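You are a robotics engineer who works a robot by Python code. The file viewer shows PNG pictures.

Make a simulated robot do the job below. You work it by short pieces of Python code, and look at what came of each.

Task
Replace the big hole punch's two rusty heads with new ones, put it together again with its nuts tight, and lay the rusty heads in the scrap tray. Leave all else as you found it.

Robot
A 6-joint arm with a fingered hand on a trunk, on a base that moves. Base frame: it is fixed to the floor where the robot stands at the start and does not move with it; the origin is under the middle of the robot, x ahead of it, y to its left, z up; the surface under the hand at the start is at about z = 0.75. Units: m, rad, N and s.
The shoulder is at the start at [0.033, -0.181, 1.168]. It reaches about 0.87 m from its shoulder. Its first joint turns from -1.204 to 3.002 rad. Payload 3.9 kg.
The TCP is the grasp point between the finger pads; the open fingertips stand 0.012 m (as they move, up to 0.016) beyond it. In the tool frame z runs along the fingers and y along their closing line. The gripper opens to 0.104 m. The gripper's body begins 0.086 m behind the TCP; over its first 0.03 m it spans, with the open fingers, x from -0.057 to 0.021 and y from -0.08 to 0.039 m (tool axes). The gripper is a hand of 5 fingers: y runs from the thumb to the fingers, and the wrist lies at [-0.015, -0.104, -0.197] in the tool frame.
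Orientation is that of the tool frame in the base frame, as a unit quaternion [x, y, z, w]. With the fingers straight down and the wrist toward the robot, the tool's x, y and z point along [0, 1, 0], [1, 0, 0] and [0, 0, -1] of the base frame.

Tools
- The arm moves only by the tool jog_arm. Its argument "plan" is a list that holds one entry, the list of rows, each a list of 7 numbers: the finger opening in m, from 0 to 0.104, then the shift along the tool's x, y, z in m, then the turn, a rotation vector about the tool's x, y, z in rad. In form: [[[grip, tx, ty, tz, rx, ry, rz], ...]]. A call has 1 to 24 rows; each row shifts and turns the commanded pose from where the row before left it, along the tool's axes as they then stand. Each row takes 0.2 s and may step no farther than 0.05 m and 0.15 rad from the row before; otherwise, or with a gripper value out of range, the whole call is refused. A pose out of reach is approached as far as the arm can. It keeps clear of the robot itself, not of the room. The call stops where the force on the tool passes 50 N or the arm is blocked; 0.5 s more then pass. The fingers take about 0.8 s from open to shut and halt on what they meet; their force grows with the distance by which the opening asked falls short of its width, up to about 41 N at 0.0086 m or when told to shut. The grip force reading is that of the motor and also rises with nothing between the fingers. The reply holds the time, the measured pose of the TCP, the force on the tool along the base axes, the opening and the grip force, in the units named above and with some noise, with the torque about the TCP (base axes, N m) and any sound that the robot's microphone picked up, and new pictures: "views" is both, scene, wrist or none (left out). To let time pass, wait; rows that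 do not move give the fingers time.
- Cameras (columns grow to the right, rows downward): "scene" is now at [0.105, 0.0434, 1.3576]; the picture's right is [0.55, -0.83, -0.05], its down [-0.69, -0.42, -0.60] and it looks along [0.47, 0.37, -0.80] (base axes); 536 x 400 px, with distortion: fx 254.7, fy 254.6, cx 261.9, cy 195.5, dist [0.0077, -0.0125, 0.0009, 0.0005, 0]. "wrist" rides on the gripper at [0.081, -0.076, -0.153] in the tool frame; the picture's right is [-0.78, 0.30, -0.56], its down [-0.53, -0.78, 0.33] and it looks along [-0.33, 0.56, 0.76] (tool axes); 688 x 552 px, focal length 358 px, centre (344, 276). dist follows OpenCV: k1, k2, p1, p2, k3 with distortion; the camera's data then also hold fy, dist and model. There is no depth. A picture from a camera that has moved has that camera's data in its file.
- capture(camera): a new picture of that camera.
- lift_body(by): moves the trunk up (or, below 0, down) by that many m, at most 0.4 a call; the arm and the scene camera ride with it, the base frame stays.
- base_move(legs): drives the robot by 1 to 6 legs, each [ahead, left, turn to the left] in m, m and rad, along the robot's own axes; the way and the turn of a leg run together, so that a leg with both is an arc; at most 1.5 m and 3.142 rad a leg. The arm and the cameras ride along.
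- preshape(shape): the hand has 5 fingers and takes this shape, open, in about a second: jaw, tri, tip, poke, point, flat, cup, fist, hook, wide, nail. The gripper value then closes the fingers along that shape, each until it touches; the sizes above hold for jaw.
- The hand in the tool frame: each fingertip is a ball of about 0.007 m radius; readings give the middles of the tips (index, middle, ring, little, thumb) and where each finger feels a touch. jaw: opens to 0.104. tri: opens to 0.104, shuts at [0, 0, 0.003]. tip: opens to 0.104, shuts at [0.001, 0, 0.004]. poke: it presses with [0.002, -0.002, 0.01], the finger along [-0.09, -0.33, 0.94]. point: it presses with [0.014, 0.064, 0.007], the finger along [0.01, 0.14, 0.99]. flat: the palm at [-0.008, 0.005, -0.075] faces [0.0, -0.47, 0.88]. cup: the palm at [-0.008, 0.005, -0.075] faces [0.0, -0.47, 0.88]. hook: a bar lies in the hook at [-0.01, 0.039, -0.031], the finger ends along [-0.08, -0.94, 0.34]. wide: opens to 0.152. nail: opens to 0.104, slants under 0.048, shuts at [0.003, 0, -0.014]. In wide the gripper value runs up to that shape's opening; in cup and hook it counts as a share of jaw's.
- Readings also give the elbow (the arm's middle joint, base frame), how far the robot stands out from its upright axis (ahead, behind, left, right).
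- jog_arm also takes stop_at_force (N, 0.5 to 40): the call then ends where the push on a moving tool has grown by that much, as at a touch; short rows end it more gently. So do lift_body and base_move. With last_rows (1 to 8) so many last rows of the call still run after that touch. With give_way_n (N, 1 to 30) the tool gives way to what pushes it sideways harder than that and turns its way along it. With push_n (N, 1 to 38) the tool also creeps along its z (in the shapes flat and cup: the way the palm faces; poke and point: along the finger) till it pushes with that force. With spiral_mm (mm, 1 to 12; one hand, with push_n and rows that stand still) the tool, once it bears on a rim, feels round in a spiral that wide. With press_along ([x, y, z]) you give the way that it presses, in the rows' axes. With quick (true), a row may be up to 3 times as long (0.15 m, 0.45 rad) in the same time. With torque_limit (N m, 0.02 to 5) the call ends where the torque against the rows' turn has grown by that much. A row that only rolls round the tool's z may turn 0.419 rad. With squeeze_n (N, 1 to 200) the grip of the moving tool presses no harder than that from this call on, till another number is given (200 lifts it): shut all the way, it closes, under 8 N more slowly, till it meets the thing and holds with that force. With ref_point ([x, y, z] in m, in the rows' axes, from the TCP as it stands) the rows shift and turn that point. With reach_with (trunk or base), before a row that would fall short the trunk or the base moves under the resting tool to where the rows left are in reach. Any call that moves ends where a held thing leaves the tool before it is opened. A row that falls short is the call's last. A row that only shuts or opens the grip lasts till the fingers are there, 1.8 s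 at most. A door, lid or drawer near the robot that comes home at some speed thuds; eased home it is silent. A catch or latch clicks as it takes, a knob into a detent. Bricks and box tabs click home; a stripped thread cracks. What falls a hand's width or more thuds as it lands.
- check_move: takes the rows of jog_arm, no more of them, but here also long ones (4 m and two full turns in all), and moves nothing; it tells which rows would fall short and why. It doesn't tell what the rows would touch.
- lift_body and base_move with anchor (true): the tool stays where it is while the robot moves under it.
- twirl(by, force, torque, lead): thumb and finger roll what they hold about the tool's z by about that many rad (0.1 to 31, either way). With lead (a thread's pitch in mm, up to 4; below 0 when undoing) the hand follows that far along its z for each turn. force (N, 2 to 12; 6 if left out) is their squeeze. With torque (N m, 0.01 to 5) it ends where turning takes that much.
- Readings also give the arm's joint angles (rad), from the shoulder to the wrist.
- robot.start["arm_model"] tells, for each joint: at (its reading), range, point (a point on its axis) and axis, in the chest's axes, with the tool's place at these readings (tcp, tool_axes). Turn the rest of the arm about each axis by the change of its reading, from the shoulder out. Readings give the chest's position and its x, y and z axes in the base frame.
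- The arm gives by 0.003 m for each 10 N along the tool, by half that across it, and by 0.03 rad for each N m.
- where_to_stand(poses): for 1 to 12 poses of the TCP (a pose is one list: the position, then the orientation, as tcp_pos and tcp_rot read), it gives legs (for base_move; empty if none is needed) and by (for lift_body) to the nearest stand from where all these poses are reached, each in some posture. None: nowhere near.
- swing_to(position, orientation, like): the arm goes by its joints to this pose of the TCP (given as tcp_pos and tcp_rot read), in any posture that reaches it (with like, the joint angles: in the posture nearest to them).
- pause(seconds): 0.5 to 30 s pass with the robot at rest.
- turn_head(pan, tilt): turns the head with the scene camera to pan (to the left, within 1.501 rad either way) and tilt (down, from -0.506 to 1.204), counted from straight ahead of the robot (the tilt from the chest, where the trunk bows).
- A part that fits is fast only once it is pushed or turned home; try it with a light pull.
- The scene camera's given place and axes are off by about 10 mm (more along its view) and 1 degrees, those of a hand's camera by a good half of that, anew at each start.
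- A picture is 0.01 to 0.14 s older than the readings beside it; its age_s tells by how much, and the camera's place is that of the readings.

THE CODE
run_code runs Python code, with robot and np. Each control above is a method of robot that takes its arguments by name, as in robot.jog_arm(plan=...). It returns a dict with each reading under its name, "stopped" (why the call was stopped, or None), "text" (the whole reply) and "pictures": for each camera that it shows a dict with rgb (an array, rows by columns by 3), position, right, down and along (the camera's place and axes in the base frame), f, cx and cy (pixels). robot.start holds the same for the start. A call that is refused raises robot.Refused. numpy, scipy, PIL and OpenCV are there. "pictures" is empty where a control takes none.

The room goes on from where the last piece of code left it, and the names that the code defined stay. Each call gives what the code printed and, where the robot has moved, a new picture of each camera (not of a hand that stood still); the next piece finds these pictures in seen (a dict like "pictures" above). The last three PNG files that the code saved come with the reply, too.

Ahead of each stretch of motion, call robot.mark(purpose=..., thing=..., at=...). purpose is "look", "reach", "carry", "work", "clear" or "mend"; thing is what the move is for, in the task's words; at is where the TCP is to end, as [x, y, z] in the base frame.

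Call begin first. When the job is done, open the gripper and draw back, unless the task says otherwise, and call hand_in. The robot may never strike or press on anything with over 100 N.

Request:
begin()

```text
The code runs in /workdir/runs/start0.
clock: 0.0
tcp_pos: [0.5285, -0.4791, 0.9393]
tcp_rot: [0.707, 0.707, 0.0, -0.001]
force: [0.2, -0.3, 0.5]
ft_torque: [-0.02, -0.02, -0.03]
grip_width: 0.1038
grip_force: 0.0
shape: jaw
fingertips: [[0.0062, 0.058, 0.0022], [-0.0114, 0.0596, 0.004], [-0.0279, 0.0588, -0.0006], [-0.0434, 0.0577, -0.0191], [-0.0003, -0.06, 0.0014]]
joint angles: [-0.468, 2.089, 0.0, 1.782, 1.497, -0.321, 0.625]
elbow: [0.1448, -0.4721, 1.2919]
trunk travel left (down, up): [-0.275, 0.182]
robot x, y, heading: [-0.0012, -0.001, -0.003]
stands out: [0.604, 0.284, 0.284, 0.545]
chest position: [-0.0046, -0.0041, 1.1706]
chest axes: [[0.996, 0.0004, -0.0895], [0.0, 1.0, 0.0039], [0.0895, -0.0039, 0.996]]
head pan, tilt: [0.59, 0.859]
at 0 s; pictures: scene, wrist
```

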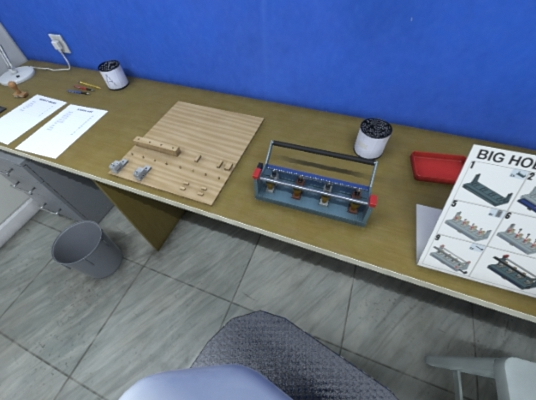

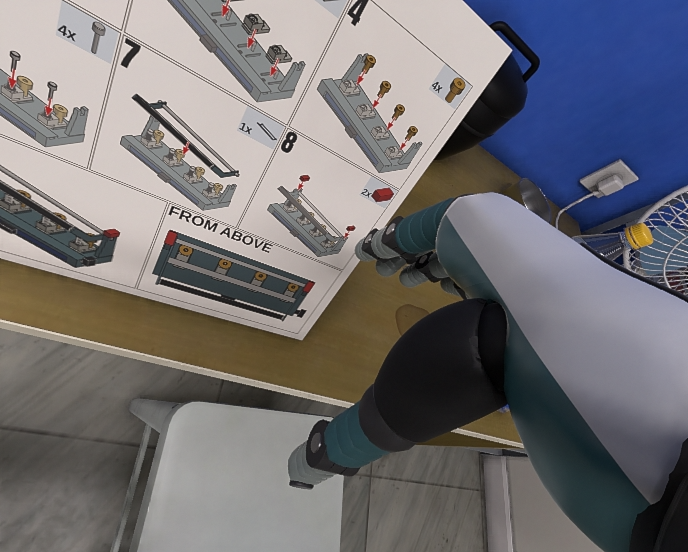

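```python
import numpy as np, cv2
from PIL import Image
s=robot.start
print(s.keys())
for k,v in s.items():
    if k not in('pictures','text'): print(k,v)
for c,p in s['pictures'].items():
    print(c,{k:v for k,v in p.items() if k!='rgb'})
im=Image.fromarray(s['pictures']['scene']['rgb']); im.resize((1608,1200),Image.LANCZOS).save('s0.png')
im=Image.fromarray(s['pictures']['wrist']['rgb']); im.resize((1376,1104),Image.LANCZOS).save('w0.png')
```

```text
dict_keys(['stopped', 'text', 'clock', 'tcp_pos', 'tcp_rot', 'force', 'ft_torque', 'grip_width', 'grip_force', 'shape', 'fingertips', 'joint angles', 'elbow', 'trunk travel left (down, up)', 'robot x, y, heading', 'stands out', 'chest position', 'chest axes', 'head pan, tilt', 'pictures', 'arm_model'])
stopped None
clock 0.0
tcp_pos [0.5285, -0.4791, 0.9393]
tcp_rot [0.707, 0.707, 0.0, -0.001]
force [0.2, -0.3, 0.5]
ft_torque [-0.02, -0.02, -0.03]
grip_width 0.1038
grip_force 0.0
shape jaw
fingertips [[0.0062, 0.058, 0.0022], [-0.0114, 0.0596, 0.004], [-0.0279, 0.0588, -0.0006], [-0.0434, 0.0577, -0.0191], [-0.0003, -0.06, 0.0014]]
joint angles [-0.468, 2.089, 0.0, 1.782, 1.497, -0.321, 0.625]
elbow [0.1448, -0.4721, 1.2919]
trunk travel left (down, up) [-0.275, 0.182]
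robot x, y, heading [-0.0012, -0.001, -0.003]
stands out [0.604, 0.284, 0.284, 0.545]
chest position [-0.0046, -0.0041, 1.1706]
chest axes [[0.996, 0.0004, -0.0895], [0.0, 1.0, 0.0039], [0.0895, -0.0039, 0.996]]
head pan, tilt [0.59, 0.859]
arm_model {'at': [-0.46722, 2.08916, 0.0, 1.78216, 1.49679, -0.32062, 0.6243], 'range': [[-1.15192, 2.96706], [-0.40143, 2.56563], [0.0, 0.0], [0.03491, 2.51327], [-2.86234, 2.86234], [-2.00713, 2.00713], [-3.00197, 3.00197]], 'point': [[0.0384, -0.107, 0.0014], [0.0383, -0.1767, 0.0017], [0.0604, -0.2628, 0.046], [0.1386, -0.4637, 0.1359], [0.2309, -0.4715, 0.0944], [0.428, -0.4844, 0.0092], [0.4649, -0.4847, -0.0316]], 'axis': [[-0.0004, -1.0, 0.0039], [-0.8934, 0.0021, 0.4493], [0.0, 0.0, 0.0], [0.3904, 0.4984, 0.7741], [0.8268, 0.1799, -0.5329], [0.4326, -0.8089, 0.3981], [0.6714, -0.0056, -0.7411]], 'slides': [False, False, False, False, False, False, False], 'tcp': [0.5498, -0.4708, -0.178], 'tool_axes': [[0.0008, 1.0, -0.0069], [0.9959, -0.0001, 0.0902], [0.0902, -0.0069, -0.9959]]}
scene {'position': array([0.105 , 0.0434, 1.3576]), 'right': array([ 0.5543, -0.8306, -0.0531]), 'down': array([-0.6851, -0.4191, -0.5958]), 'along': array([ 0.4727,  0.3666, -0.8014]), 'f': 254.7, 'cx': 261.9, 'cy': 195.5, 'fy': 254.6, 'dist': array([ 0.0077, -0.0125,  0.0009,  0.0005,  0.    ]), 'model': 'radial', 'age_s': 0.043}
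wrist {'position': array([ 0.4518, -0.3984,  1.0912]), 'right': array([ 0.2966, -0.7764,  0.5561]), 'down': array([-0.7761, -0.5353, -0.3334]), 'along': array([ 0.5566, -0.3327, -0.7612]), 'f': 358.5, 'cx': 344.0, 'cy': 276.0, 'age_s': 0.043}
at 0 s; pictures: s0.png, w0.png
```

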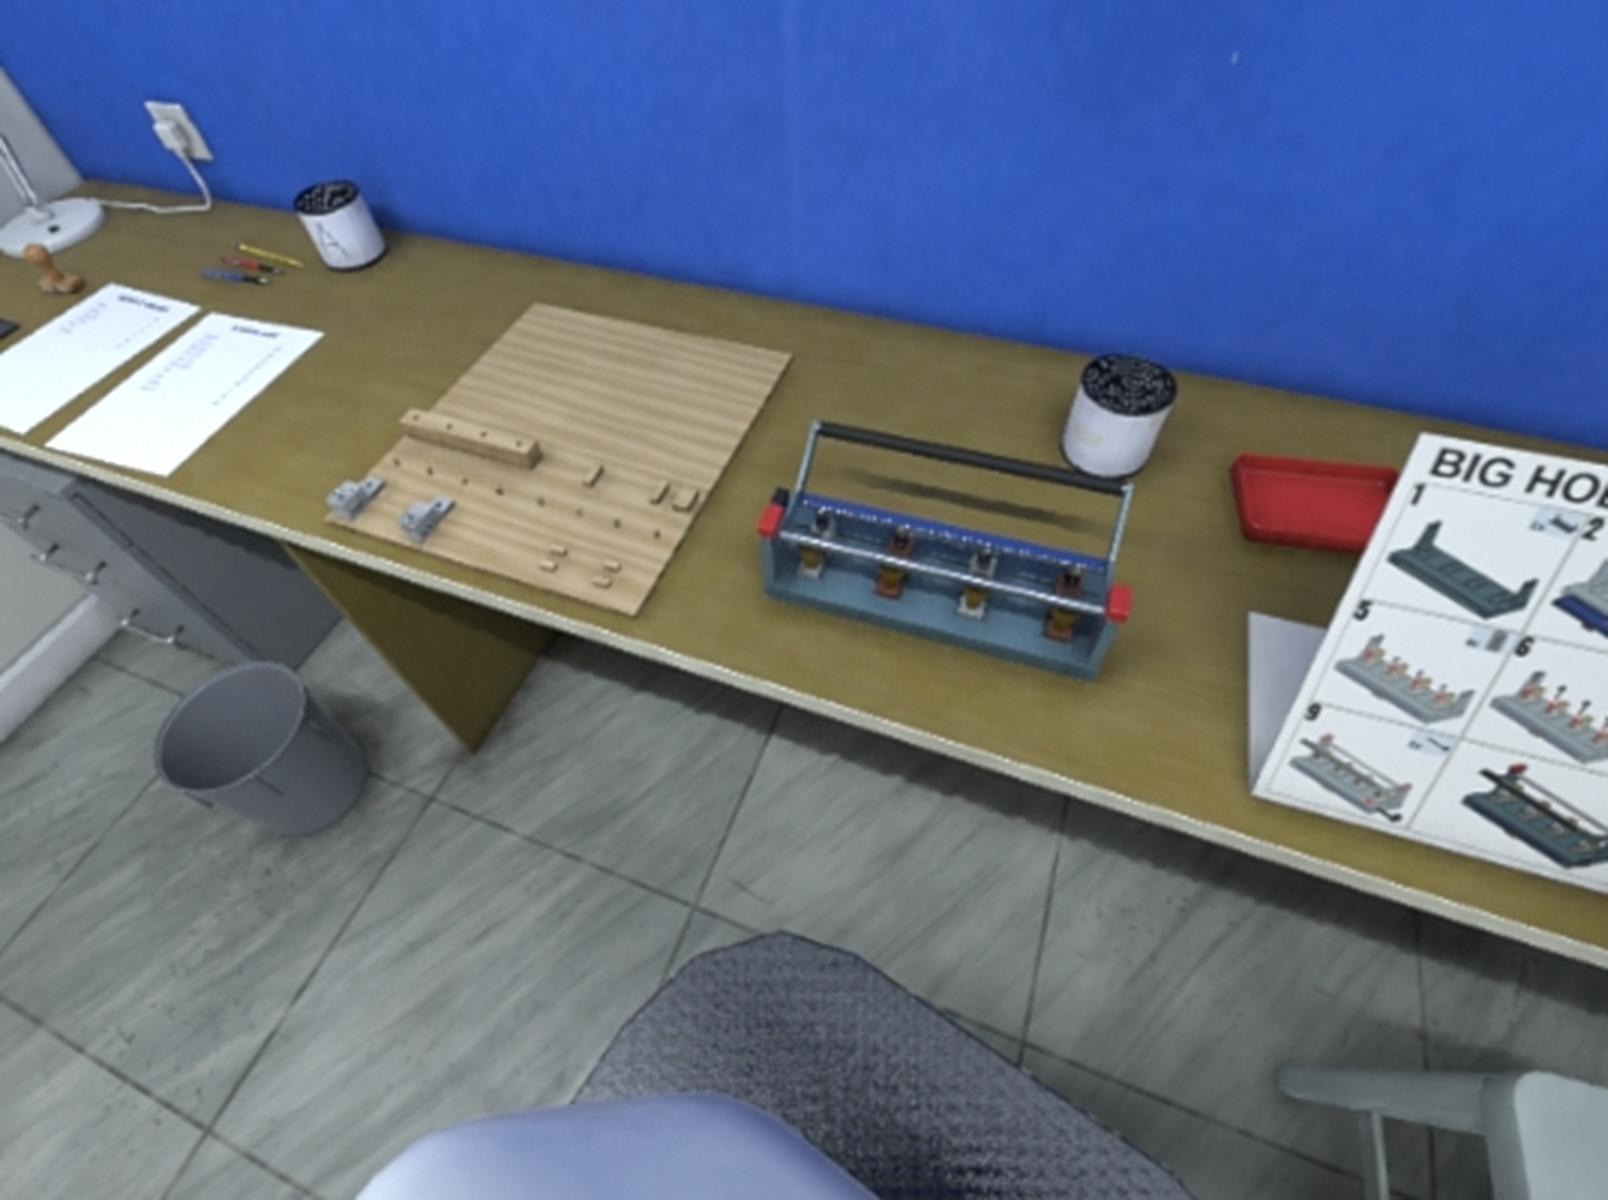

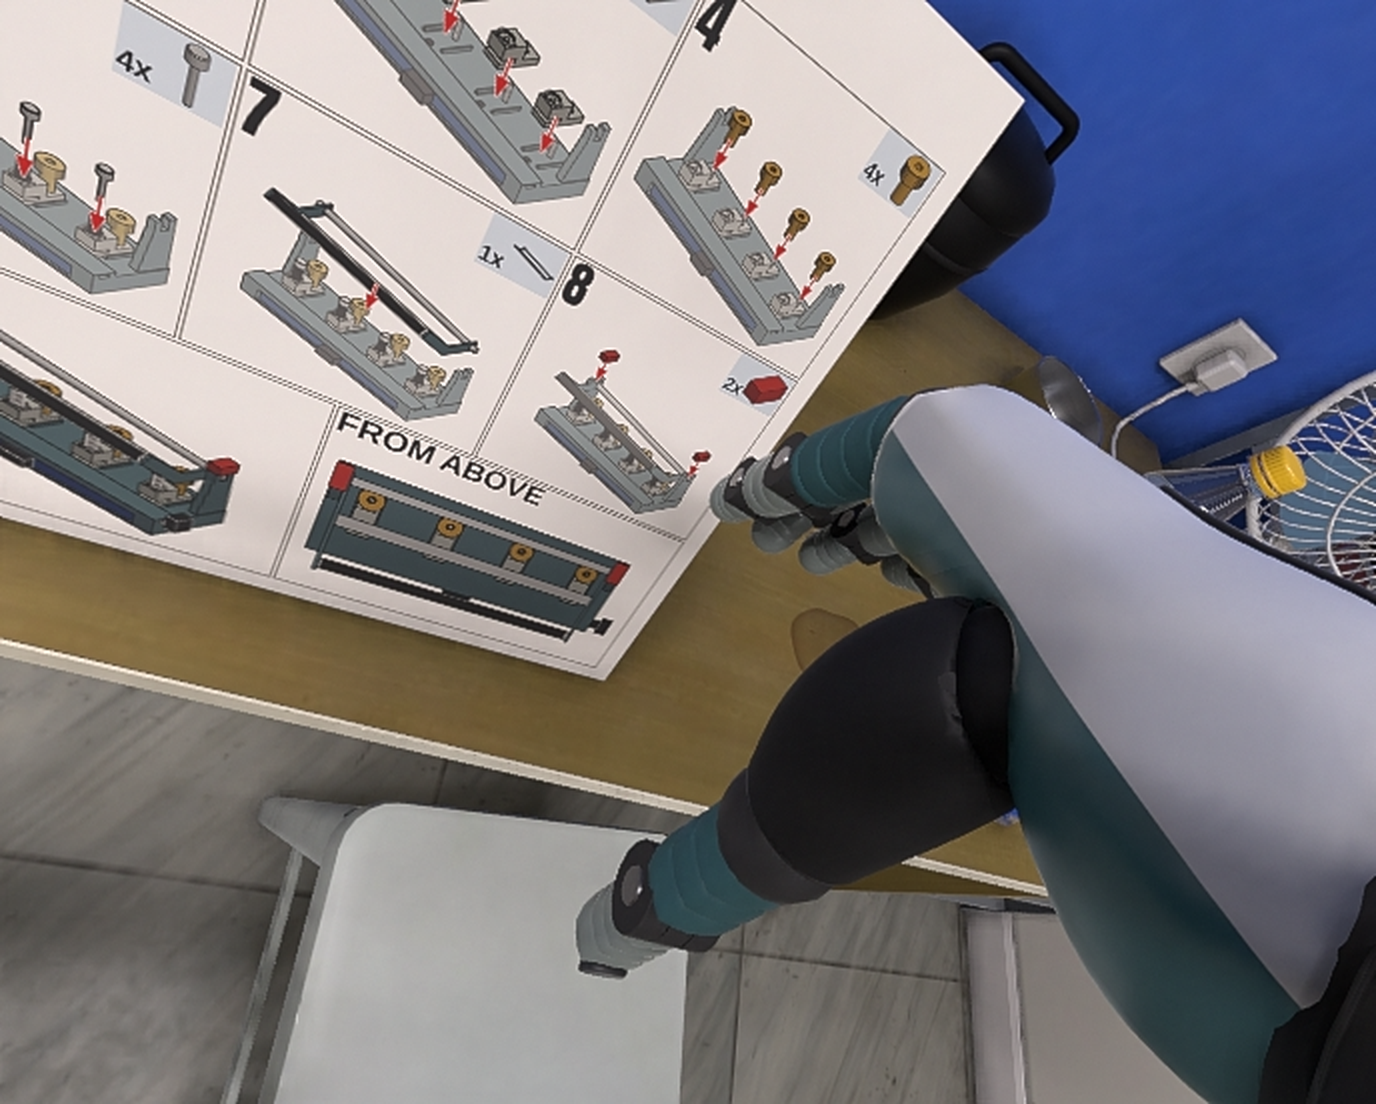

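```python
def crop(p,box,scale,name):
    im=Image.fromarray(p['rgb'] if isinstance(p,dict) else p).crop(box)
    im.resize((int(im.width*scale),int(im.height*scale)),Image.BICUBIC).save(name)
P0=s['pictures']['scene']; W0=s['pictures']['wrist']
crop(P0,(240,120,400,240),8,'a.png')
crop(P0,(100,120,250,215),8,'b.png')
robot.mark(purpose='look',thing='instruction sheet of the big hole punch',at=[0.5285,-0.4791,0.9393])
r=robot.turn_head(pan=-0.45,tilt=0.75)
print(r['text'])
P1=r['pictures']['scene']
crop(P1,(0,0,536,400),3,'c.png')
```

```text
clock: 1.7
tcp_pos: [0.5289, -0.4791, 0.9395]
tcp_rot: [0.707, 0.707, 0.0, -0.002]
force: [-0.3, -0.6, -0.2]
ft_torque: [0.03, -0.01, -0.01]
grip_width: 0.1038
grip_force: 0.0
shape: jaw
fingertips: [[0.0062, 0.058, 0.0022], [-0.0114, 0.0596, 0.004], [-0.0279, 0.0588, -0.0006], [-0.0434, 0.0577, -0.0191], [-0.0003, -0.06, 0.0014]]
joint angles: [-0.469, 2.094, 0.0, 1.78, 1.51, -0.318, 0.616]
elbow: [0.1462, -0.4701, 1.2922]
trunk travel left (down, up): [-0.275, 0.182]
robot x, y, heading: [-0.0012, -0.001, -0.003]
stands out: [0.604, 0.284, 0.284, 0.545]
chest position: [-0.0046, -0.0042, 1.1706]
chest axes: [[0.996, 0.0004, -0.0895], [0.0, 1.0, 0.004], [0.0895, -0.004, 0.996]]
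head pan, tilt: [-0.449, 0.75]
at 2 s; pictures: scene, wrist, a.png, b.png, c.png
```

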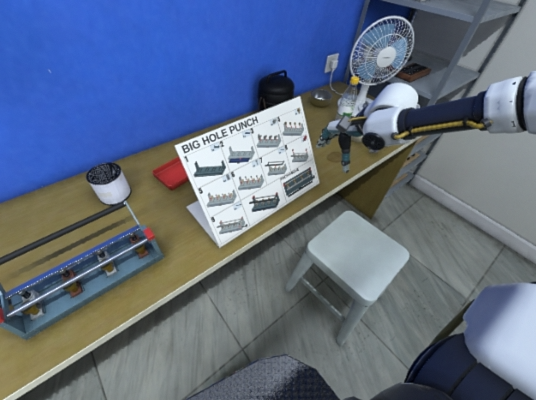

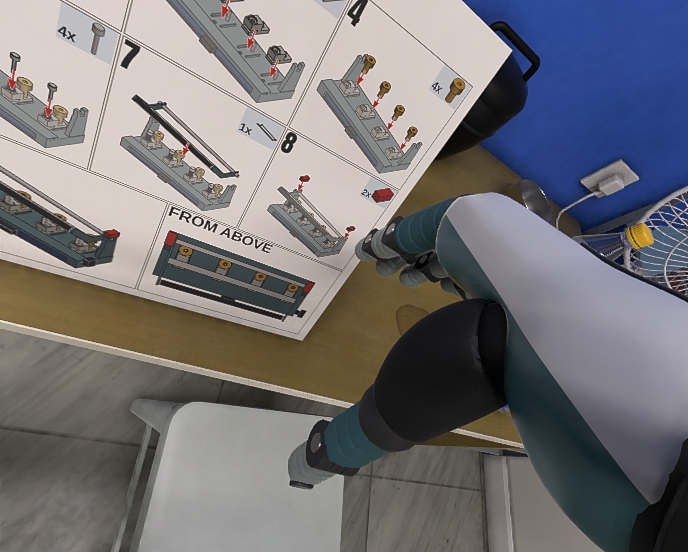

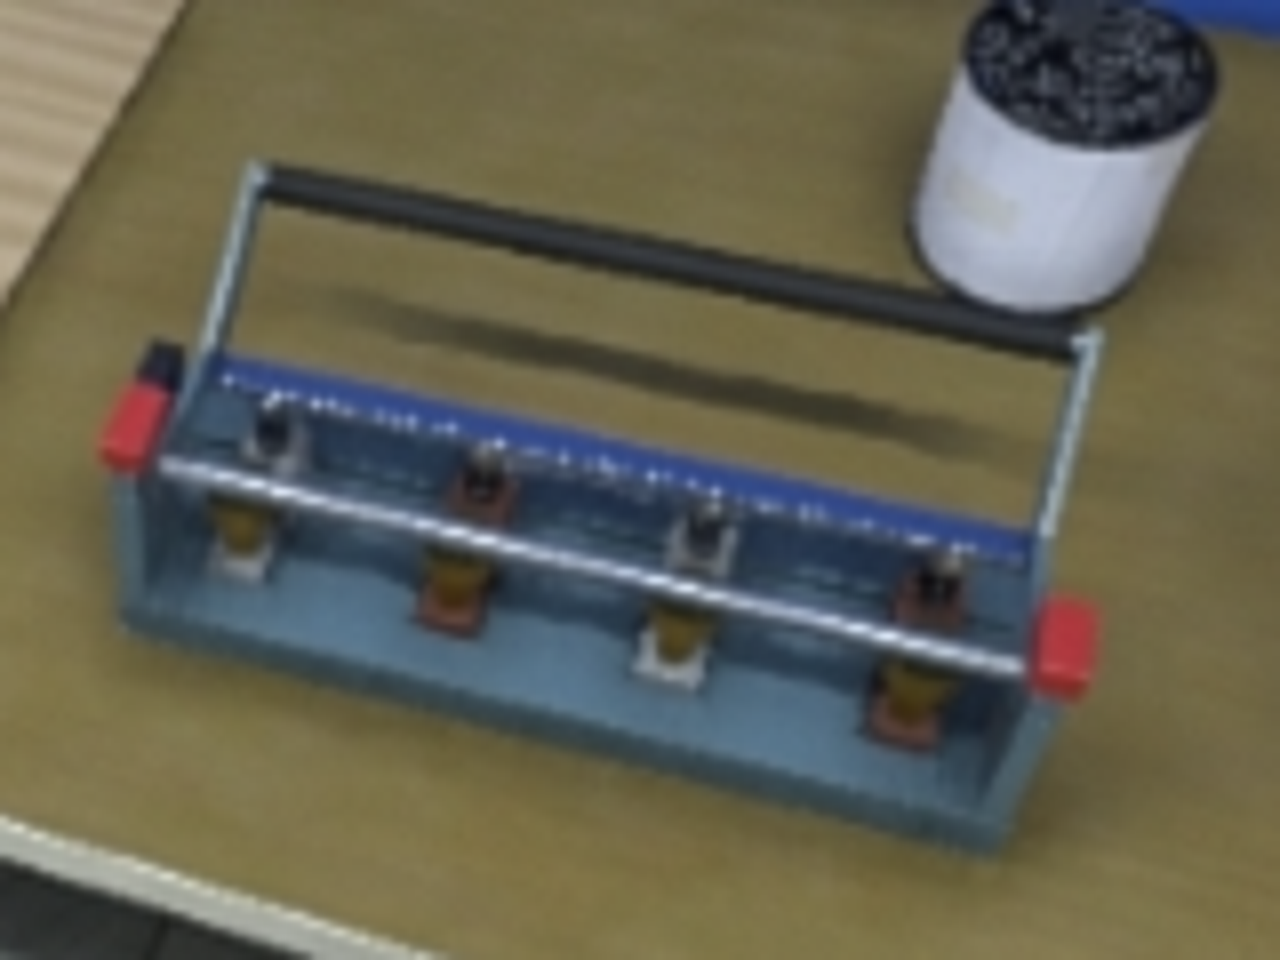

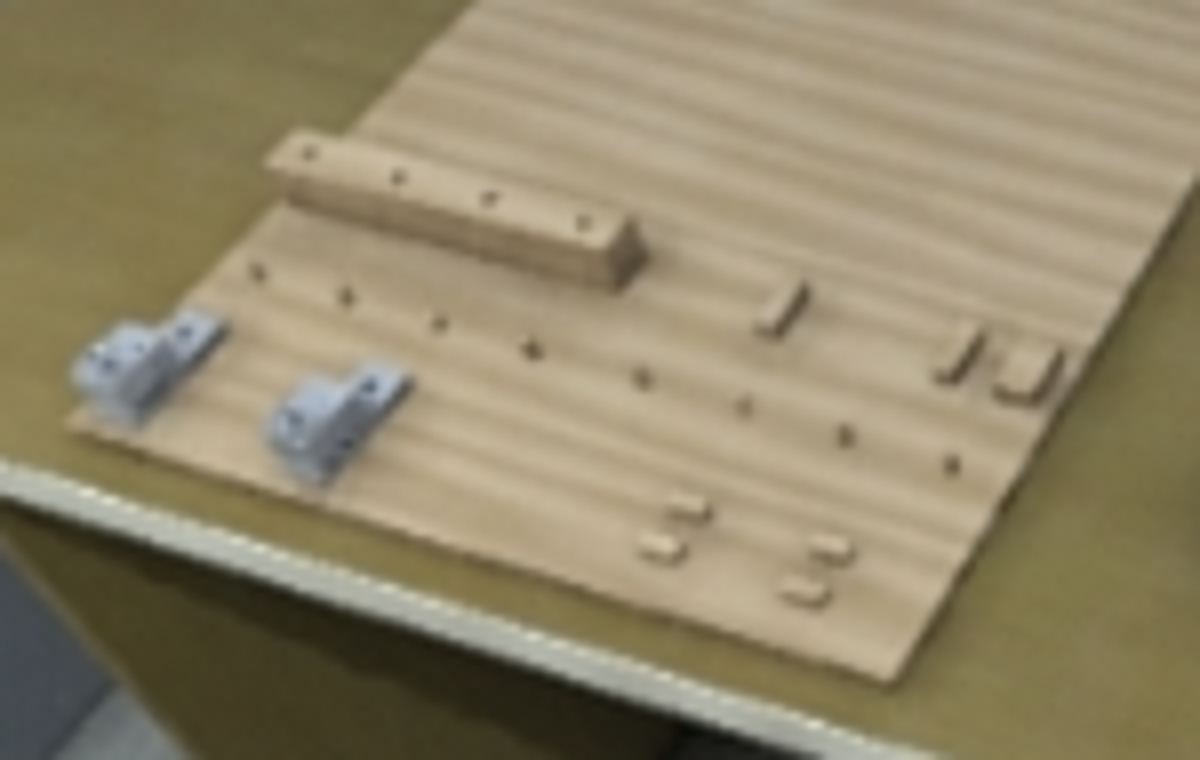

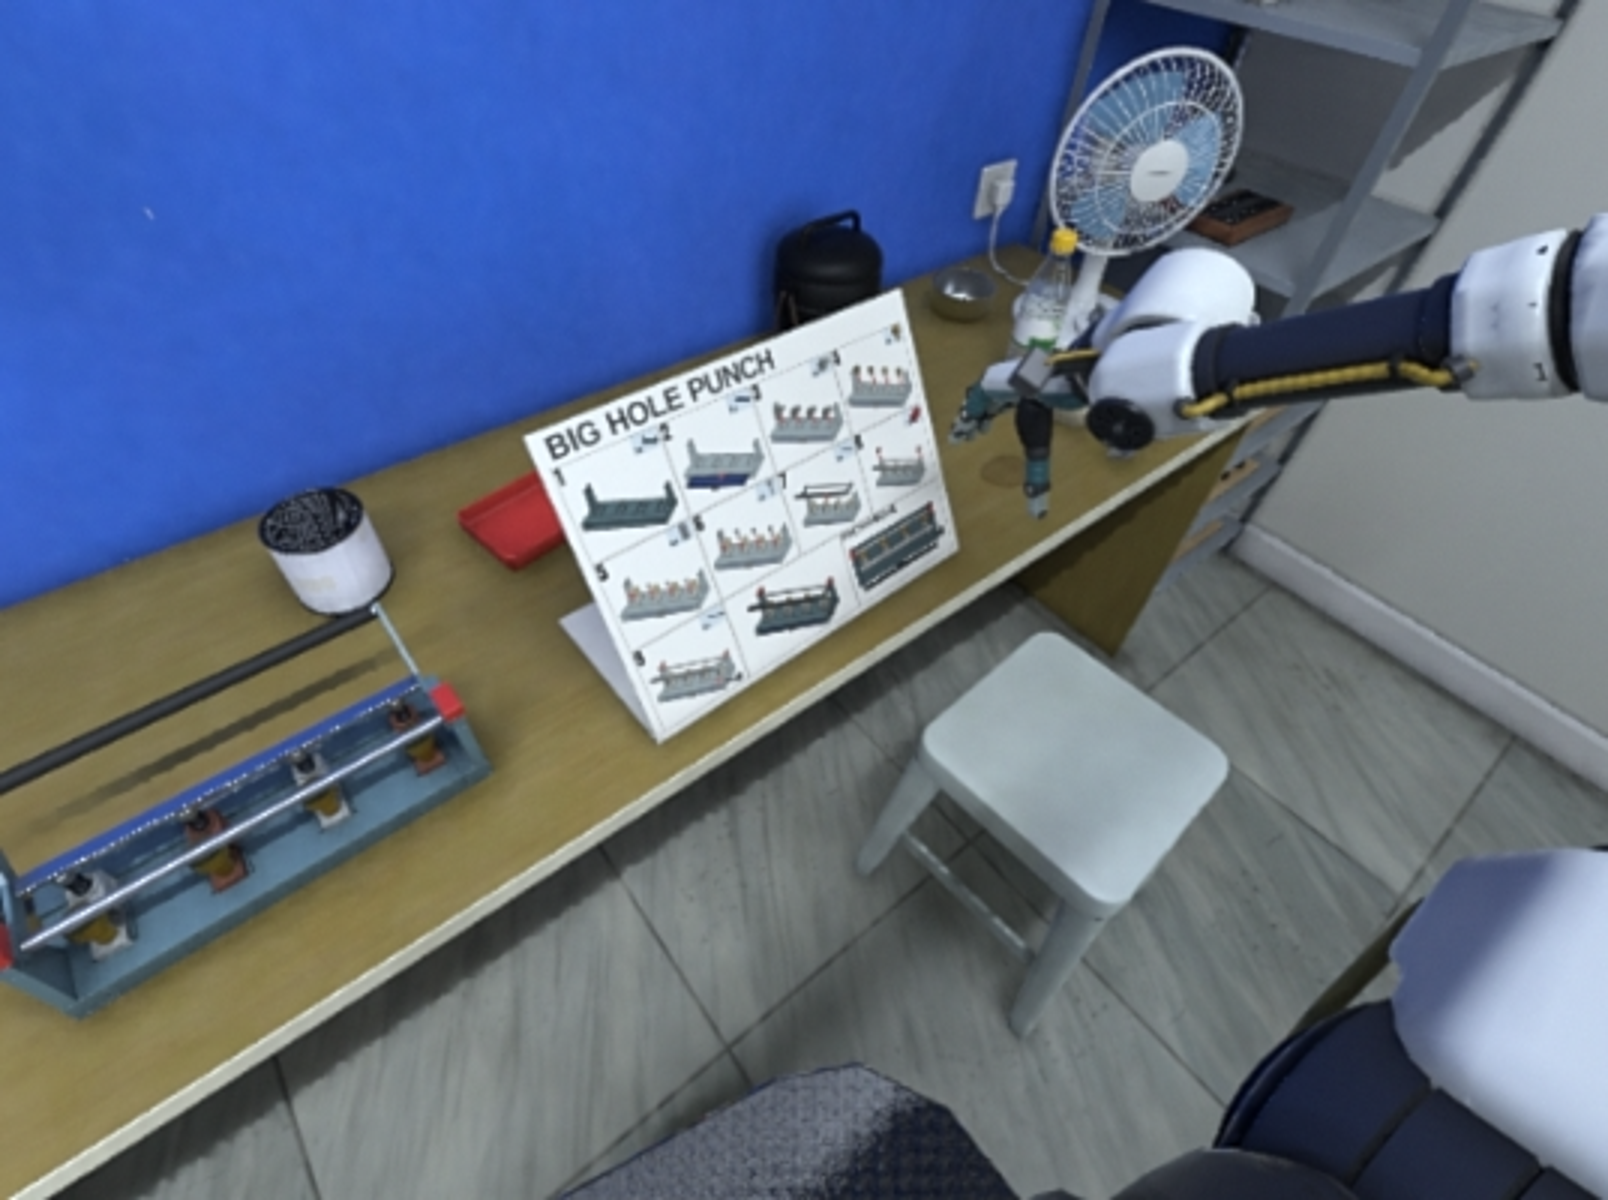

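```python
from scipy.spatial.transform import Rotation as Rot
from scipy.optimize import least_squares
def ray(p,u,v):
    f=p['f']; fy=p.get('fy',f)
    if 'dist' in p and p['dist'] is not None:
        K=np.array([[f,0,p['cx']],[0,fy,p['cy']],[0,0,1]])
        x,y=cv2.undistortPoints(np.array([[[u,v]]],float),K,np.array(p['dist'],float))[0,0]
    else: x,y=(u-p['cx'])/f,(v-p['cy'])/fy
    d=np.array(p['along'])+x*np.array(p['right'])+y*np.array(p['down'])
    return np.array(p['position']),d/np.linalg.norm(d)
def bp(p,u,v,z):
    o,d=ray(p,u,v); return o+d*(z-o[2])/d[2]
def proj(p,X):
    X=np.atleast_2d(X)-np.array(p['position'])
    x=X@p['right']/(X@p['along']); y=X@p['down']/(X@p['along'])
    if 'dist' in p and p['dist'] is not None:
        k1,k2,p1,p2,k3=p['dist']; r2=x*x+y*y; k=1+k1*r2+k2*r2*r2+k3*r2**3
        x,y=x*k+2*p1*x*y+p2*(r2+2*x*x), y*k+p1*(r2+2*y*y)+2*p2*x*y
    return np.stack([p['cx']+p['f']*x,p['cy']+p.get('fy',p['f'])*y],-1)
def tri(obs):
    A=np.zeros((3,3));b=np.zeros(3)
    for p,u,v in obs:
        o,d=ray(p,u,v);M=np.eye(3)-np.outer(d,d);A+=M;b+=M@o
    X=np.linalg.solve(A,b)
    return X,[np.round(proj(p,X)[0]-[u,v],1) for p,u,v in obs]
np.set_printoptions(precision=4,suppress=True,linewidth=160)
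print(P1['position'])
for n,(u,v) in dict(punchFL=(765,595),punchFR=(1093,681),boardFL=(325,520),boardFR=(635,615),boardBR=(793,353),boardBL=(533,303),
   h1=(350,505),h2=(425,527),trayFL=(1247,540),sheetFL=(1252,795),cup=(1105,455),edge1=(300,535),edge2=(1300,870),wall=(900,320)).items():
    print(n,bp(P0,u/3,v/3,0.75))
for n,(u,v) in dict(punchFL=(78,1018),punchFR=(492,772),sheetFL=(660,742),sheetFR=(958,550),trayFL=(515,568)).items():
    print(n,bp(P1,u/3,v/3,0.75))
print('sheet top right',tri([(P1,901/3,288/3),(W0,1024/2,100/2)]))
print('sheet bottom right',tri([(P1,958/3,550/3),(W0,605/2,680/2)]))
print('sheet top left',tri([(P1,526/3,436/3),(P0,1421/3,434/3)]))
def ortho(p,x0,x1,y0,y1,z,res):
    # image: up = +x, left = +y
    xs=np.arange(x1,x0,-res); ys=np.arange(y1,y0,-res)
    X,Y=np.meshgrid(xs,ys,indexing='ij')
    uv=proj(p,np.stack([X.ravel(),Y.ravel(),np.full(X.size,z)],1)).reshape(X.shape+(2,)).astype(np.float32)
    return cv2.remap(p['rgb'],uv[...,0],uv[...,1],cv2.INTER_CUBIC)
Image.fromarray(ortho(P0,0.3,1.0,-0.4,0.9,0.75,0.001)).save('a.png')
src=np.float32([[526,436],[901,288],[958,550],[660,742]])/3
H=cv2.getPerspectiveTransform(src,np.float32([[0,0],[1400,0],[1400,1000],[0,1000]]))
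ims=[robot.capture(camera='scene')['pictures']['scene']['rgb'].astype(float) for i in range(6)]
Image.fromarray(cv2.warpPerspective(np.mean(ims,0).astype(np.uint8),H,(1400,1000),flags=cv2.INTER_CUBIC)).save('b.png')
```

```text
[ 0.1177 -0.0462  1.3661]
punchFL [0.444 0.333 0.75 ]
punchFR [0.519  0.0308 0.75  ]
boardFL [0.273  0.8091 0.75  ]
boardFR [0.3575 0.4281 0.75  ]
boardBR [0.779  0.5207 0.75  ]
boardBL [0.6922 0.9041 0.75  ]
h1 [0.3025 0.8035 0.75  ]
h2 [0.3253 0.7022 0.75  ]
trayFL [ 0.7519 -0.0391  0.75  ]
sheetFL [ 0.4856 -0.111   0.75  ]
cup [0.7977 0.1211 0.75  ]
edge1 [0.2443 0.8145 0.75  ]
edge2 [ 0.4448 -0.1556  0.75  ]
wall [0.9077 0.4361 0.75  ]
punchFL [0.4454 0.326  0.75  ]
punchFR [0.5194 0.0236 0.75  ]
sheetFL [ 0.487  -0.1201  0.75  ]
sheetFR [ 0.5849 -0.5149  0.75  ]
trayFL [ 0.7585 -0.0485  0.75  ]
sheet top right (array([ 0.7054, -0.4704,  1.0234]), [array([ 1.7, -2.2]), array([-13.5,   1.6])])
sheet bottom right (array([ 0.6163, -0.5449,  0.7097]), [array([-0.3, -0.1]), array([0.2, 0.8])])
sheet top left (array([ 0.7067, -0.0914,  0.9498]), [array([0., 0.]), array([ 0. , -0.1])])
at 2 s; pictures: a.png, b.png
```

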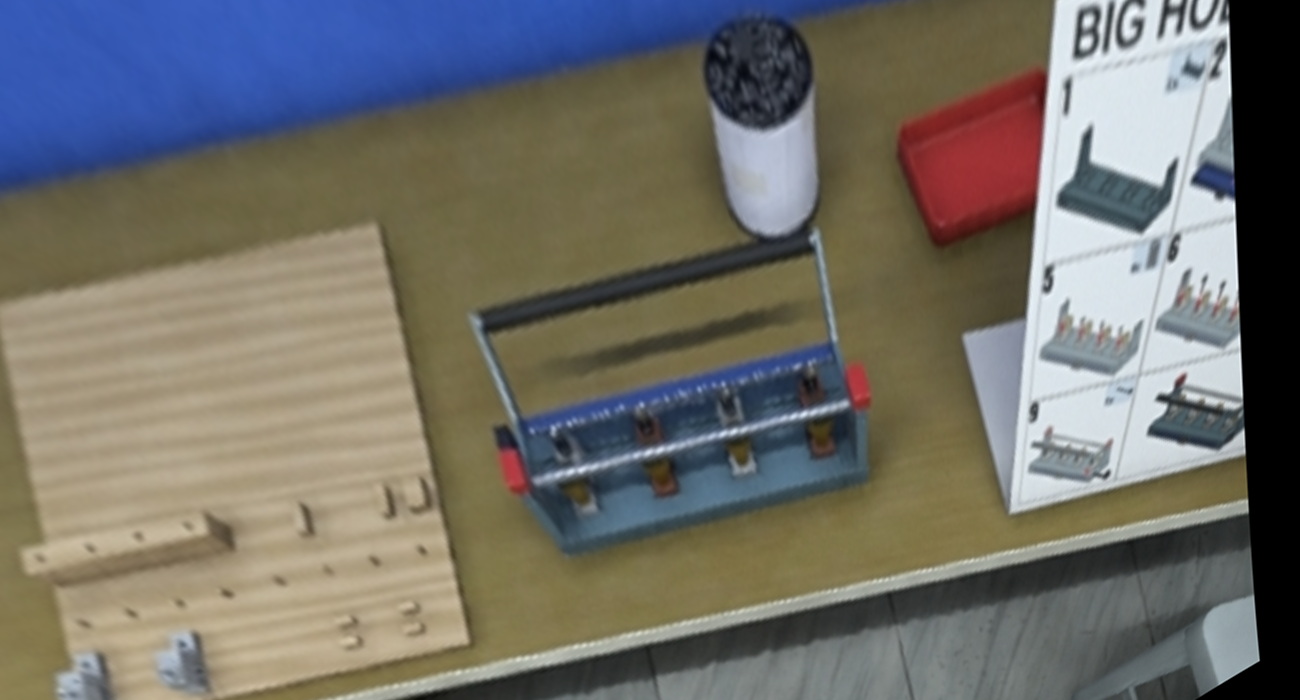

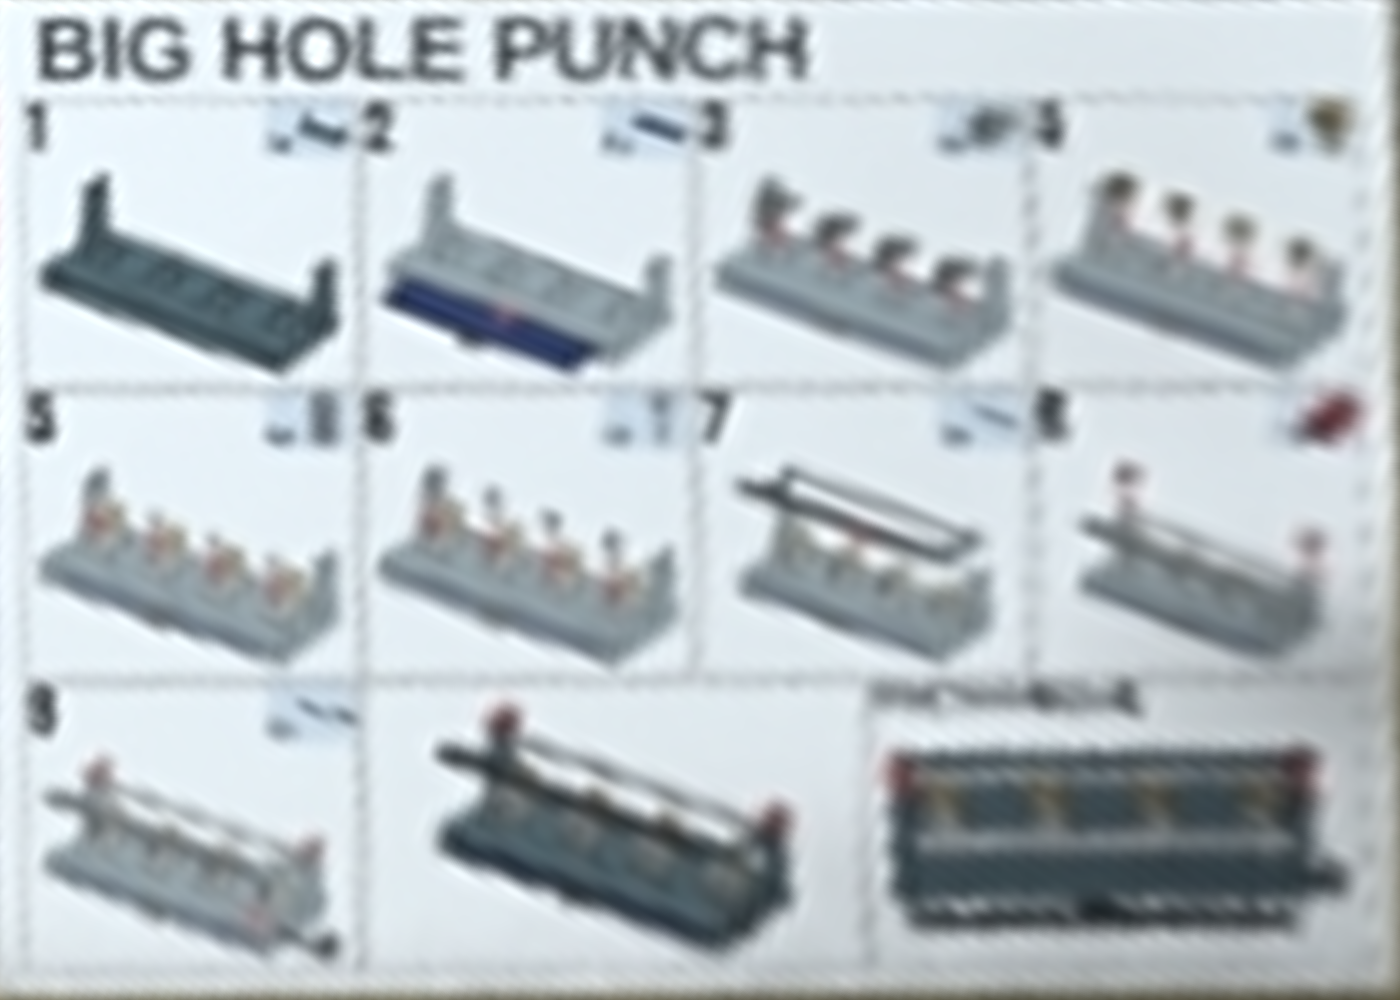

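```python
print(tri([(P0,770/3,518/3),(P1,0/3,945/3)]))
print('right cap',tri([(P0,1120/3,602/3),(P1,448/3,700/3)]))
print('handle right end',tri([(P0,1128/3,488/3),(P1,376/3,607/3)]))
print('punchFR',tri([(P0,1093/3,681/3),(P1,492/3,772/3)]))
print('punchFL',tri([(P0,765/3,595/3),(P1,78/3,1018/3)]))
print('sheetFL',tri([(P0,1252/3,795/3),(P1,660/3,742/3)]))
print('cup top',tri([(P0,1128/3,385/3),(P1,310/3,520/3)]))
n=np.array([0.97,0.241,0]); b=np.array([0.486,-0.115,0.75])
o,d=ray(P0,1421/3,434/3)
t=-(o-b)@np.array([-0.241,0.97,0])/(d@np.array([-0.241,0.97,0])); print('sheet TL by plane',o+t*d,np.linalg.norm(o+t*d-b))
AM=s['arm_model']
def fk_chest(q):
    R=np.eye(3);t=np.zeros(3);pts=[]
    for i in range(7):
        p=np.array(AM['point'][i]);pts.append(R@p+t)
        a=np.array(AM['axis'][i])
        if np.linalg.norm(a)<0.5: continue
        Ri=Rot.from_rotvec(a/np.linalg.norm(a)*(q[i]-AM['at'][i])).as_matrix()
        t=R@(p-Ri@p)+t;R=R@Ri
    return R@np.array(AM['tcp'])+t,R@np.array(AM['tool_axes']).T,pts
def Rdown(yaw):  # yaw = direction of tool y in base frame
    y=np.array([np.cos(yaw),np.sin(yaw),0]);z=np.array([0,0,-1.]);return np.stack([np.cross(y,z),y,z],1)
def pose(p,R): return [float(x) for x in p]+[float(x) for x in Rot.from_matrix(R).as_quat()]
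Cp=np.array(s['chest position']);Cr=np.array(s['chest axes']).T
p,R,pts=fk_chest(s['joint angles']);print(Cp+Cr@p,Cr@R)
th=np.radians(13.5)
poses=[pose(p,Rdown(th+dy)) for p,dy in [((0.5,0.33,0.86),0),((0.56,0.05,0.80),0),((0.80,-0.08,0.80),0),((0.31,0.78,0.77),0),((0.33,0.69,0.77),0),((0.6,0.68,0.80),0)]]
print(robot.where_to_stand(poses=poses))
```

```text
(array([0.5252, 0.3827, 0.754 ]), [array([-0.1,  0.6]), array([-0.5, -0.7])])
right cap (array([0.5821, 0.0402, 0.7878]), [array([-0. ,  0.1]), array([-0. , -0.1])])
handle right end (array([0.6931, 0.0791, 0.8139]), [array([ 0. , -0.1]), array([0.1, 0. ])])
punchFR (array([0.554 , 0.0297, 0.6978]), [array([-0. ,  0.2]), array([-0.1, -0.2])])
punchFL (array([0.4746, 0.3592, 0.6951]), [array([ 0., -0.]), array([ 0., -0.])])
sheetFL (array([ 0.5275, -0.1281,  0.6828]), [array([-0.,  0.]), array([-0. , -0.1])])
cup top (array([0.8691, 0.133 , 0.7929]), [array([ 0.1, -0.4]), array([0.2, 0.4])])
sheet TL by plane [ 0.6404 -0.0766  0.9946] 0.29177353123520045
[ 0.5268 -0.4741  0.9418] [[ 0.0012  1.     -0.0003]
 [ 1.     -0.0011 -0.0025]
 [-0.0026 -0.0003 -1.    ]]
{'stopped': None, 'text': 'legs: None\nby: None', 'legs': None, 'by': None, 'pictures': {}}
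at 2 s; pictures: scene, wrist
```

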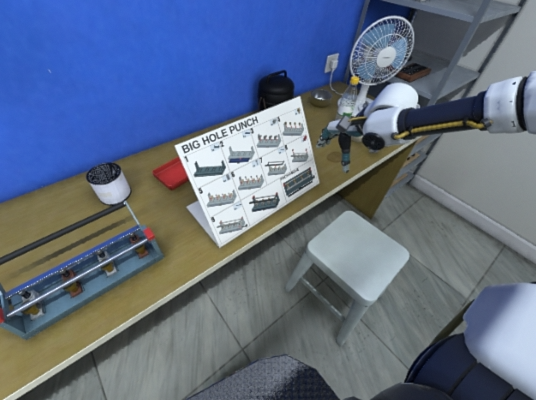

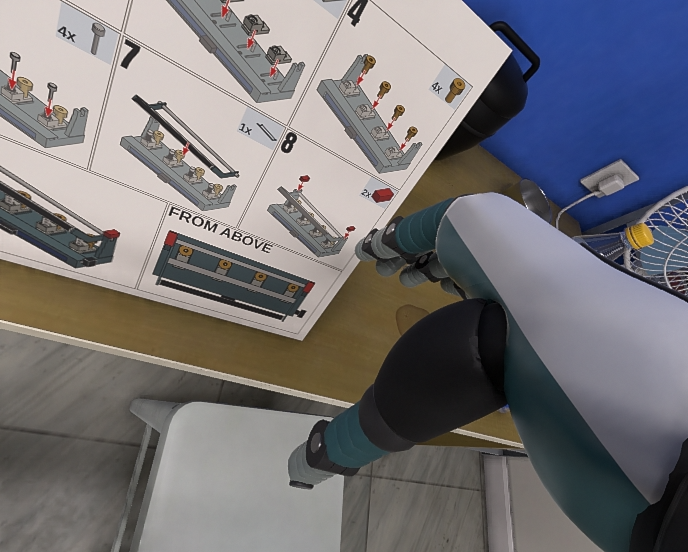

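```python
RNG=np.array(AM['range']);idx=[0,1,3,4,5,6]
def ik(p,R,q0,Cp,Cr):
    pc=Cr.T@(np.array(p)-Cp);Rc=Cr.T@R
    def f(x):
        q=np.zeros(7);q[idx]=x
        pp,RR,_=fk_chest(q)
        return np.r_[pp-pc,0.3*Rot.from_matrix(RR@Rc.T).as_rotvec()]
    x0=np.clip(np.array(q0)[idx],RNG[idx,0]+1e-3,RNG[idx,1]-1e-3)
    r=least_squares(f,x0,bounds=(RNG[idx,0],RNG[idx,1]),max_nfev=40)
    q=np.zeros(7);q[idx]=r.x
    return q,np.linalg.norm(r.fun)
import time;t0=time.time()
q0=np.array(s['joint angles'])
for yaw in (0,30,60):
  print('yaw',yaw)
  for x in (0.8,0.7,0.6,0.5,0.4,0.3):
    row=[]
    for y in (0.4,0.3,0.2,0.1,0,-0.1,-0.2,-0.3,-0.4,-0.5,-0.6):
        q,e=ik((x,y,0.78),Rdown(np.radians(yaw)),q0,Cp,Cr)
        row.append('  --- ' if e>2e-3 else '%5.2f '%q[3])
    print(x,''.join(row))
print(time.time()-t0)
for p,yaw in (((0.5,-0.2,0.78),0),((0.5,0.1,0.78),0),((0.5,0.1,0.78),45),((0.5,-0.2,0.78),90),((0.5,-0.2,0.78),-45)):
    q,e=ik(p,Rdown(np.radians(yaw)),q0,Cp,Cr);print(p,yaw,q,e,Cp+Cr@fk_chest(q)[2][3])
```

```text
yaw 0
0.8   ---   ---   ---   ---   ---   ---   ---   ---   ---   ---   --- 
0.7   ---   ---   ---   ---   ---   ---   ---   ---   ---   ---   --- 
0.6   ---   ---   ---   ---   ---   ---   ---   ---   ---   ---   --- 
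0.5   ---   ---   ---   ---   ---   ---   ---  1.79   ---  1.57   --- 
0.4   ---   ---   ---   ---   ---   ---  2.24  2.14  2.06   ---  1.38 
0.3   ---   ---   ---   ---   ---   ---   ---  2.45   ---   ---   --- 
yaw 30
0.8   ---   ---   ---   ---   ---   ---   ---   ---   ---   ---   --- 
0.7   ---   ---   ---   ---   ---   ---   ---   ---   ---   ---   --- 
0.6   ---   ---   ---   ---   ---   ---   ---   ---   ---   ---   --- 
0.5   ---   ---   ---   ---   ---   ---   ---   ---  1.70   ---   --- 
0.4   ---   ---   ---   ---   ---   ---   ---   ---  2.01  1.68  1.22 
0.3   ---   ---   ---   ---   ---   ---   ---   ---   ---   ---   --- 
yaw 60
0.8   ---   ---   ---   ---   ---   ---   ---   ---   ---   ---   --- 
0.7   ---   ---   ---   ---   ---   ---   ---   ---   ---   ---   --- 
0.6   ---   ---   ---   ---   ---   ---   ---   ---   ---   ---   --- 
0.5   ---   ---   ---   ---   ---   ---   ---  1.65   ---   ---   --- 
0.4   ---   ---   ---   ---   ---   ---   ---  1.94  1.79  1.42  0.69 
0.3   ---   ---   ---   ---   ---   ---   ---   ---   ---   ---  1.14 
12.063308000564575
(0.5, -0.2, 0.78) 0 [-1.0219  2.5656  0.      1.9596 -0.297  -0.5566  2.8386] 0.03954670546832865 [ 0.2957 -0.361   1.2648]
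(0.5, 0.1, 0.78) 0 [-0.9345  2.5656  0.      2.2919 -0.5145 -0.7858  3.002 ] 0.27250517723749834 [ 0.2863 -0.361   1.2873]
(0.5, 0.1, 0.78) 45 [-0.869   2.5656  0.      2.241   1.661   0.6429  0.0944] 0.2960869488882618 [ 0.2779 -0.361   1.3036]
(0.5, -0.2, 0.78) 90 [-1.0833  2.5656  0.      1.6613  0.6716  0.6762  0.4543] 0.04741867289052839 [ 0.3011 -0.361   1.2485]
(0.5, -0.2, 0.78) -45 [-0.9665  2.5656  0.      2.1543  0.292  -0.7785  3.002 ] 0.09712293856305135 [ 0.2899 -0.361   1.2791]
at 2 s; pictures: none, as the robot has not moved
```

```python
PT=np.array(AM['point']);AX=np.array(AM['axis']);AX[idx]/=np.linalg.norm(AX[idx],axis=1)[:,None];AT=np.array(AM['at'])
TC=np.array(AM['tcp']);TR=np.array(AM['tool_axes']).T
u_,_,v_=np.linalg.svd(TR);TR=u_@v_
def skew(a): return np.array([[0,-a[2],a[1]],[a[2],0,-a[0]],[-a[1],a[0],0]])
KS=[skew(a) for a in AX];K2=[k@k for k in KS]
def fkj(q):
    R=np.eye(3);t=np.zeros(3);P=[];A=[]
    for i in idx:
        P.append(R@PT[i]+t);A.append(R@AX[i])
        d=q[i]-AT[i];Ri=np.eye(3)+np.sin(d)*KS[i]+(1-np.cos(d))*K2[i]
        t=R@(PT[i]-Ri@PT[i])+t;R=R@Ri
    p=R@TC+t;P=np.array(P);A=np.array(A)
    return p,R@TR,np.vstack([np.cross(A,p-P).T,A.T]),P
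def ikc(pc,Rc,q0,it=60):
    q=np.array(q0,float)
    for k in range(it):
        p,R,J,_=fkj(q)
        e=np.r_[pc-p,0.25*cv2.Rodrigues(Rc@R.T)[0].ravel()];J[3:]*=0.25
        en=np.linalg.norm(e)
        if en<1e-4:break
        dq=J.T@np.linalg.solve(J@J.T+(1e-5+0.02*en*en+0.002*en)*np.eye(6),e)
        dq*=min(1,0.5/np.abs(dq).max())
        q[idx]=np.clip(q[idx]+dq,RNG[idx,0],RNG[idx,1])
    return q,en
rng=np.random.default_rng(0)
def allik(pc,Rc,n=25):
    sol=[]
    for k in range(n):
        q=rng.uniform(RNG[:,0],RNG[:,1]);q,e=ikc(pc,Rc,q)
        if e<1e-3 and not any(np.abs(q-x).max()<0.1 for x in sol):sol.append(q)
    return sol
for p,yaw in (((0.5,-0.2,0.78),0),((0.5,0.1,0.78),0),((0.5,0.1,0.78),45),((0.5,-0.2,0.78),90),((0.5,-0.35,0.78),0)):
    print(p,yaw)
    for q in allik(Cr.T@(np.array(p)-Cp),Cr.T@Rdown(np.radians(yaw))): print('   ',q,Cp+Cr@fkj(q)[3][2])
print(fkj(np.zeros(7)))
for p in ((0.5,0.33,0.86),(0.56,0.05,0.80),(0.80,-0.08,0.80),(0.31,0.78,0.77)):
    print(p,robot.where_to_stand(poses=[pose(p,Rdown(th))])['text'])
print(robot.where_to_stand(poses=[pose(p,Rdown(th)) for p in ((0.5,0.33,0.86),(0.56,0.05,0.80))])['text'])
print(robot.where_to_stand(poses=[pose(p,Rdown(th)) for p in ((0.5,0.33,0.86),(0.56,0.05,0.80),(0.42,0.5,0.78))])['text'])
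print(robot.where_to_stand(poses=[pose(p,Rdown(th)) for p in ((0.5,0.33,0.86),(0.56,0.05,0.80),(0.42,0.7,0.78))])['text'])
```

```text
(0.5, -0.2, 0.78) 0
    [ 0.2675 -0.1094  0.      1.9287 -0.0982 -1.4603 -0.0386] [ 0.1217 -0.1447  0.8497]
(0.5, 0.1, 0.78) 0
(0.5, 0.1, 0.78) 45
(0.5, -0.2, 0.78) 90
    [ 0.6179  0.3748  0.      1.186  -2.1589  1.7884  1.5611] [ 0.2151 -0.302   0.9174]
    [ 0.5864  0.2108  0.      1.5545  0.9145 -1.9523 -1.2685] [ 0.2146 -0.2501  0.8981]
(0.5, -0.35, 0.78) 0
    [ 0.2122  0.4762  0.      1.876   0.4222 -1.3244  0.1425] [ 0.0997 -0.3325  0.8799]
    [-1.0245  2.3124  0.      1.6714 -0.551  -0.2663  2.8563] [ 0.2475 -0.4248  1.2402]
(array([ 0.0042, -0.2268, -0.8527]), array([[ 0.0006,  0.7995, -0.6007],
       [ 1.    , -0.0028, -0.0027],
       [-0.0039, -0.6007, -0.7995]]), array([[ 0.8545, -0.0004,  0.5236, -0.0467,  0.2205,  0.015 ],
       [-0.0005, -0.8543, -0.0005,  0.0353, -0.0002,  0.0353],
       [-0.0342,  0.0501, -0.0644, -0.0002, -0.035 , -0.0001],
       [-0.0004, -1.    , -0.0005,  0.0013, -0.0005,  0.0014],
       [-1.    ,  0.0004, -1.    , -0.0039, -1.    , -0.0038],
       [ 0.0039, -0.0012,  0.004 , -1.    ,  0.0039, -1.    ]]), array([[ 0.0384, -0.107 ,  0.0014],
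       [ 0.0383, -0.1767,  0.0017],
       [ 0.0686, -0.178 , -0.3293],
       [ 0.039 , -0.1784, -0.4263],
       [ 0.0392, -0.241 , -0.6321],
       [ 0.0393, -0.2412, -0.6872]]))
(0.5, 0.33, 0.86) legs: [[-0.075, 0.075, 0.0], [0.0, 0.0, 0.524]]
by: 0.0
(0.56, 0.05, 0.8) legs: [[0.0, 0.0, 0.524]]
by: 0.0
(0.8, -0.08, 0.8) legs: [[0.15, 0.075, 0.0]]
by: -0.1
(0.31, 0.78, 0.77) legs: [[-0.15, 0.3, 0.0], [0.0, 0.0, 1.047]]
by: -0.1
legs: [[-0.075, 0.075, 0.0], [0.0, 0.0, 0.524]]
by: 0.0
legs: [[-0.15, 0.225, 0.0], [0.0, 0.0, 0.524]]
by: -0.1
legs: [[-0.225, 0.375, 0.0], [0.0, 0.0, 0.524]]
by: -0.2
at 2 s; pictures: scene, wrist
```

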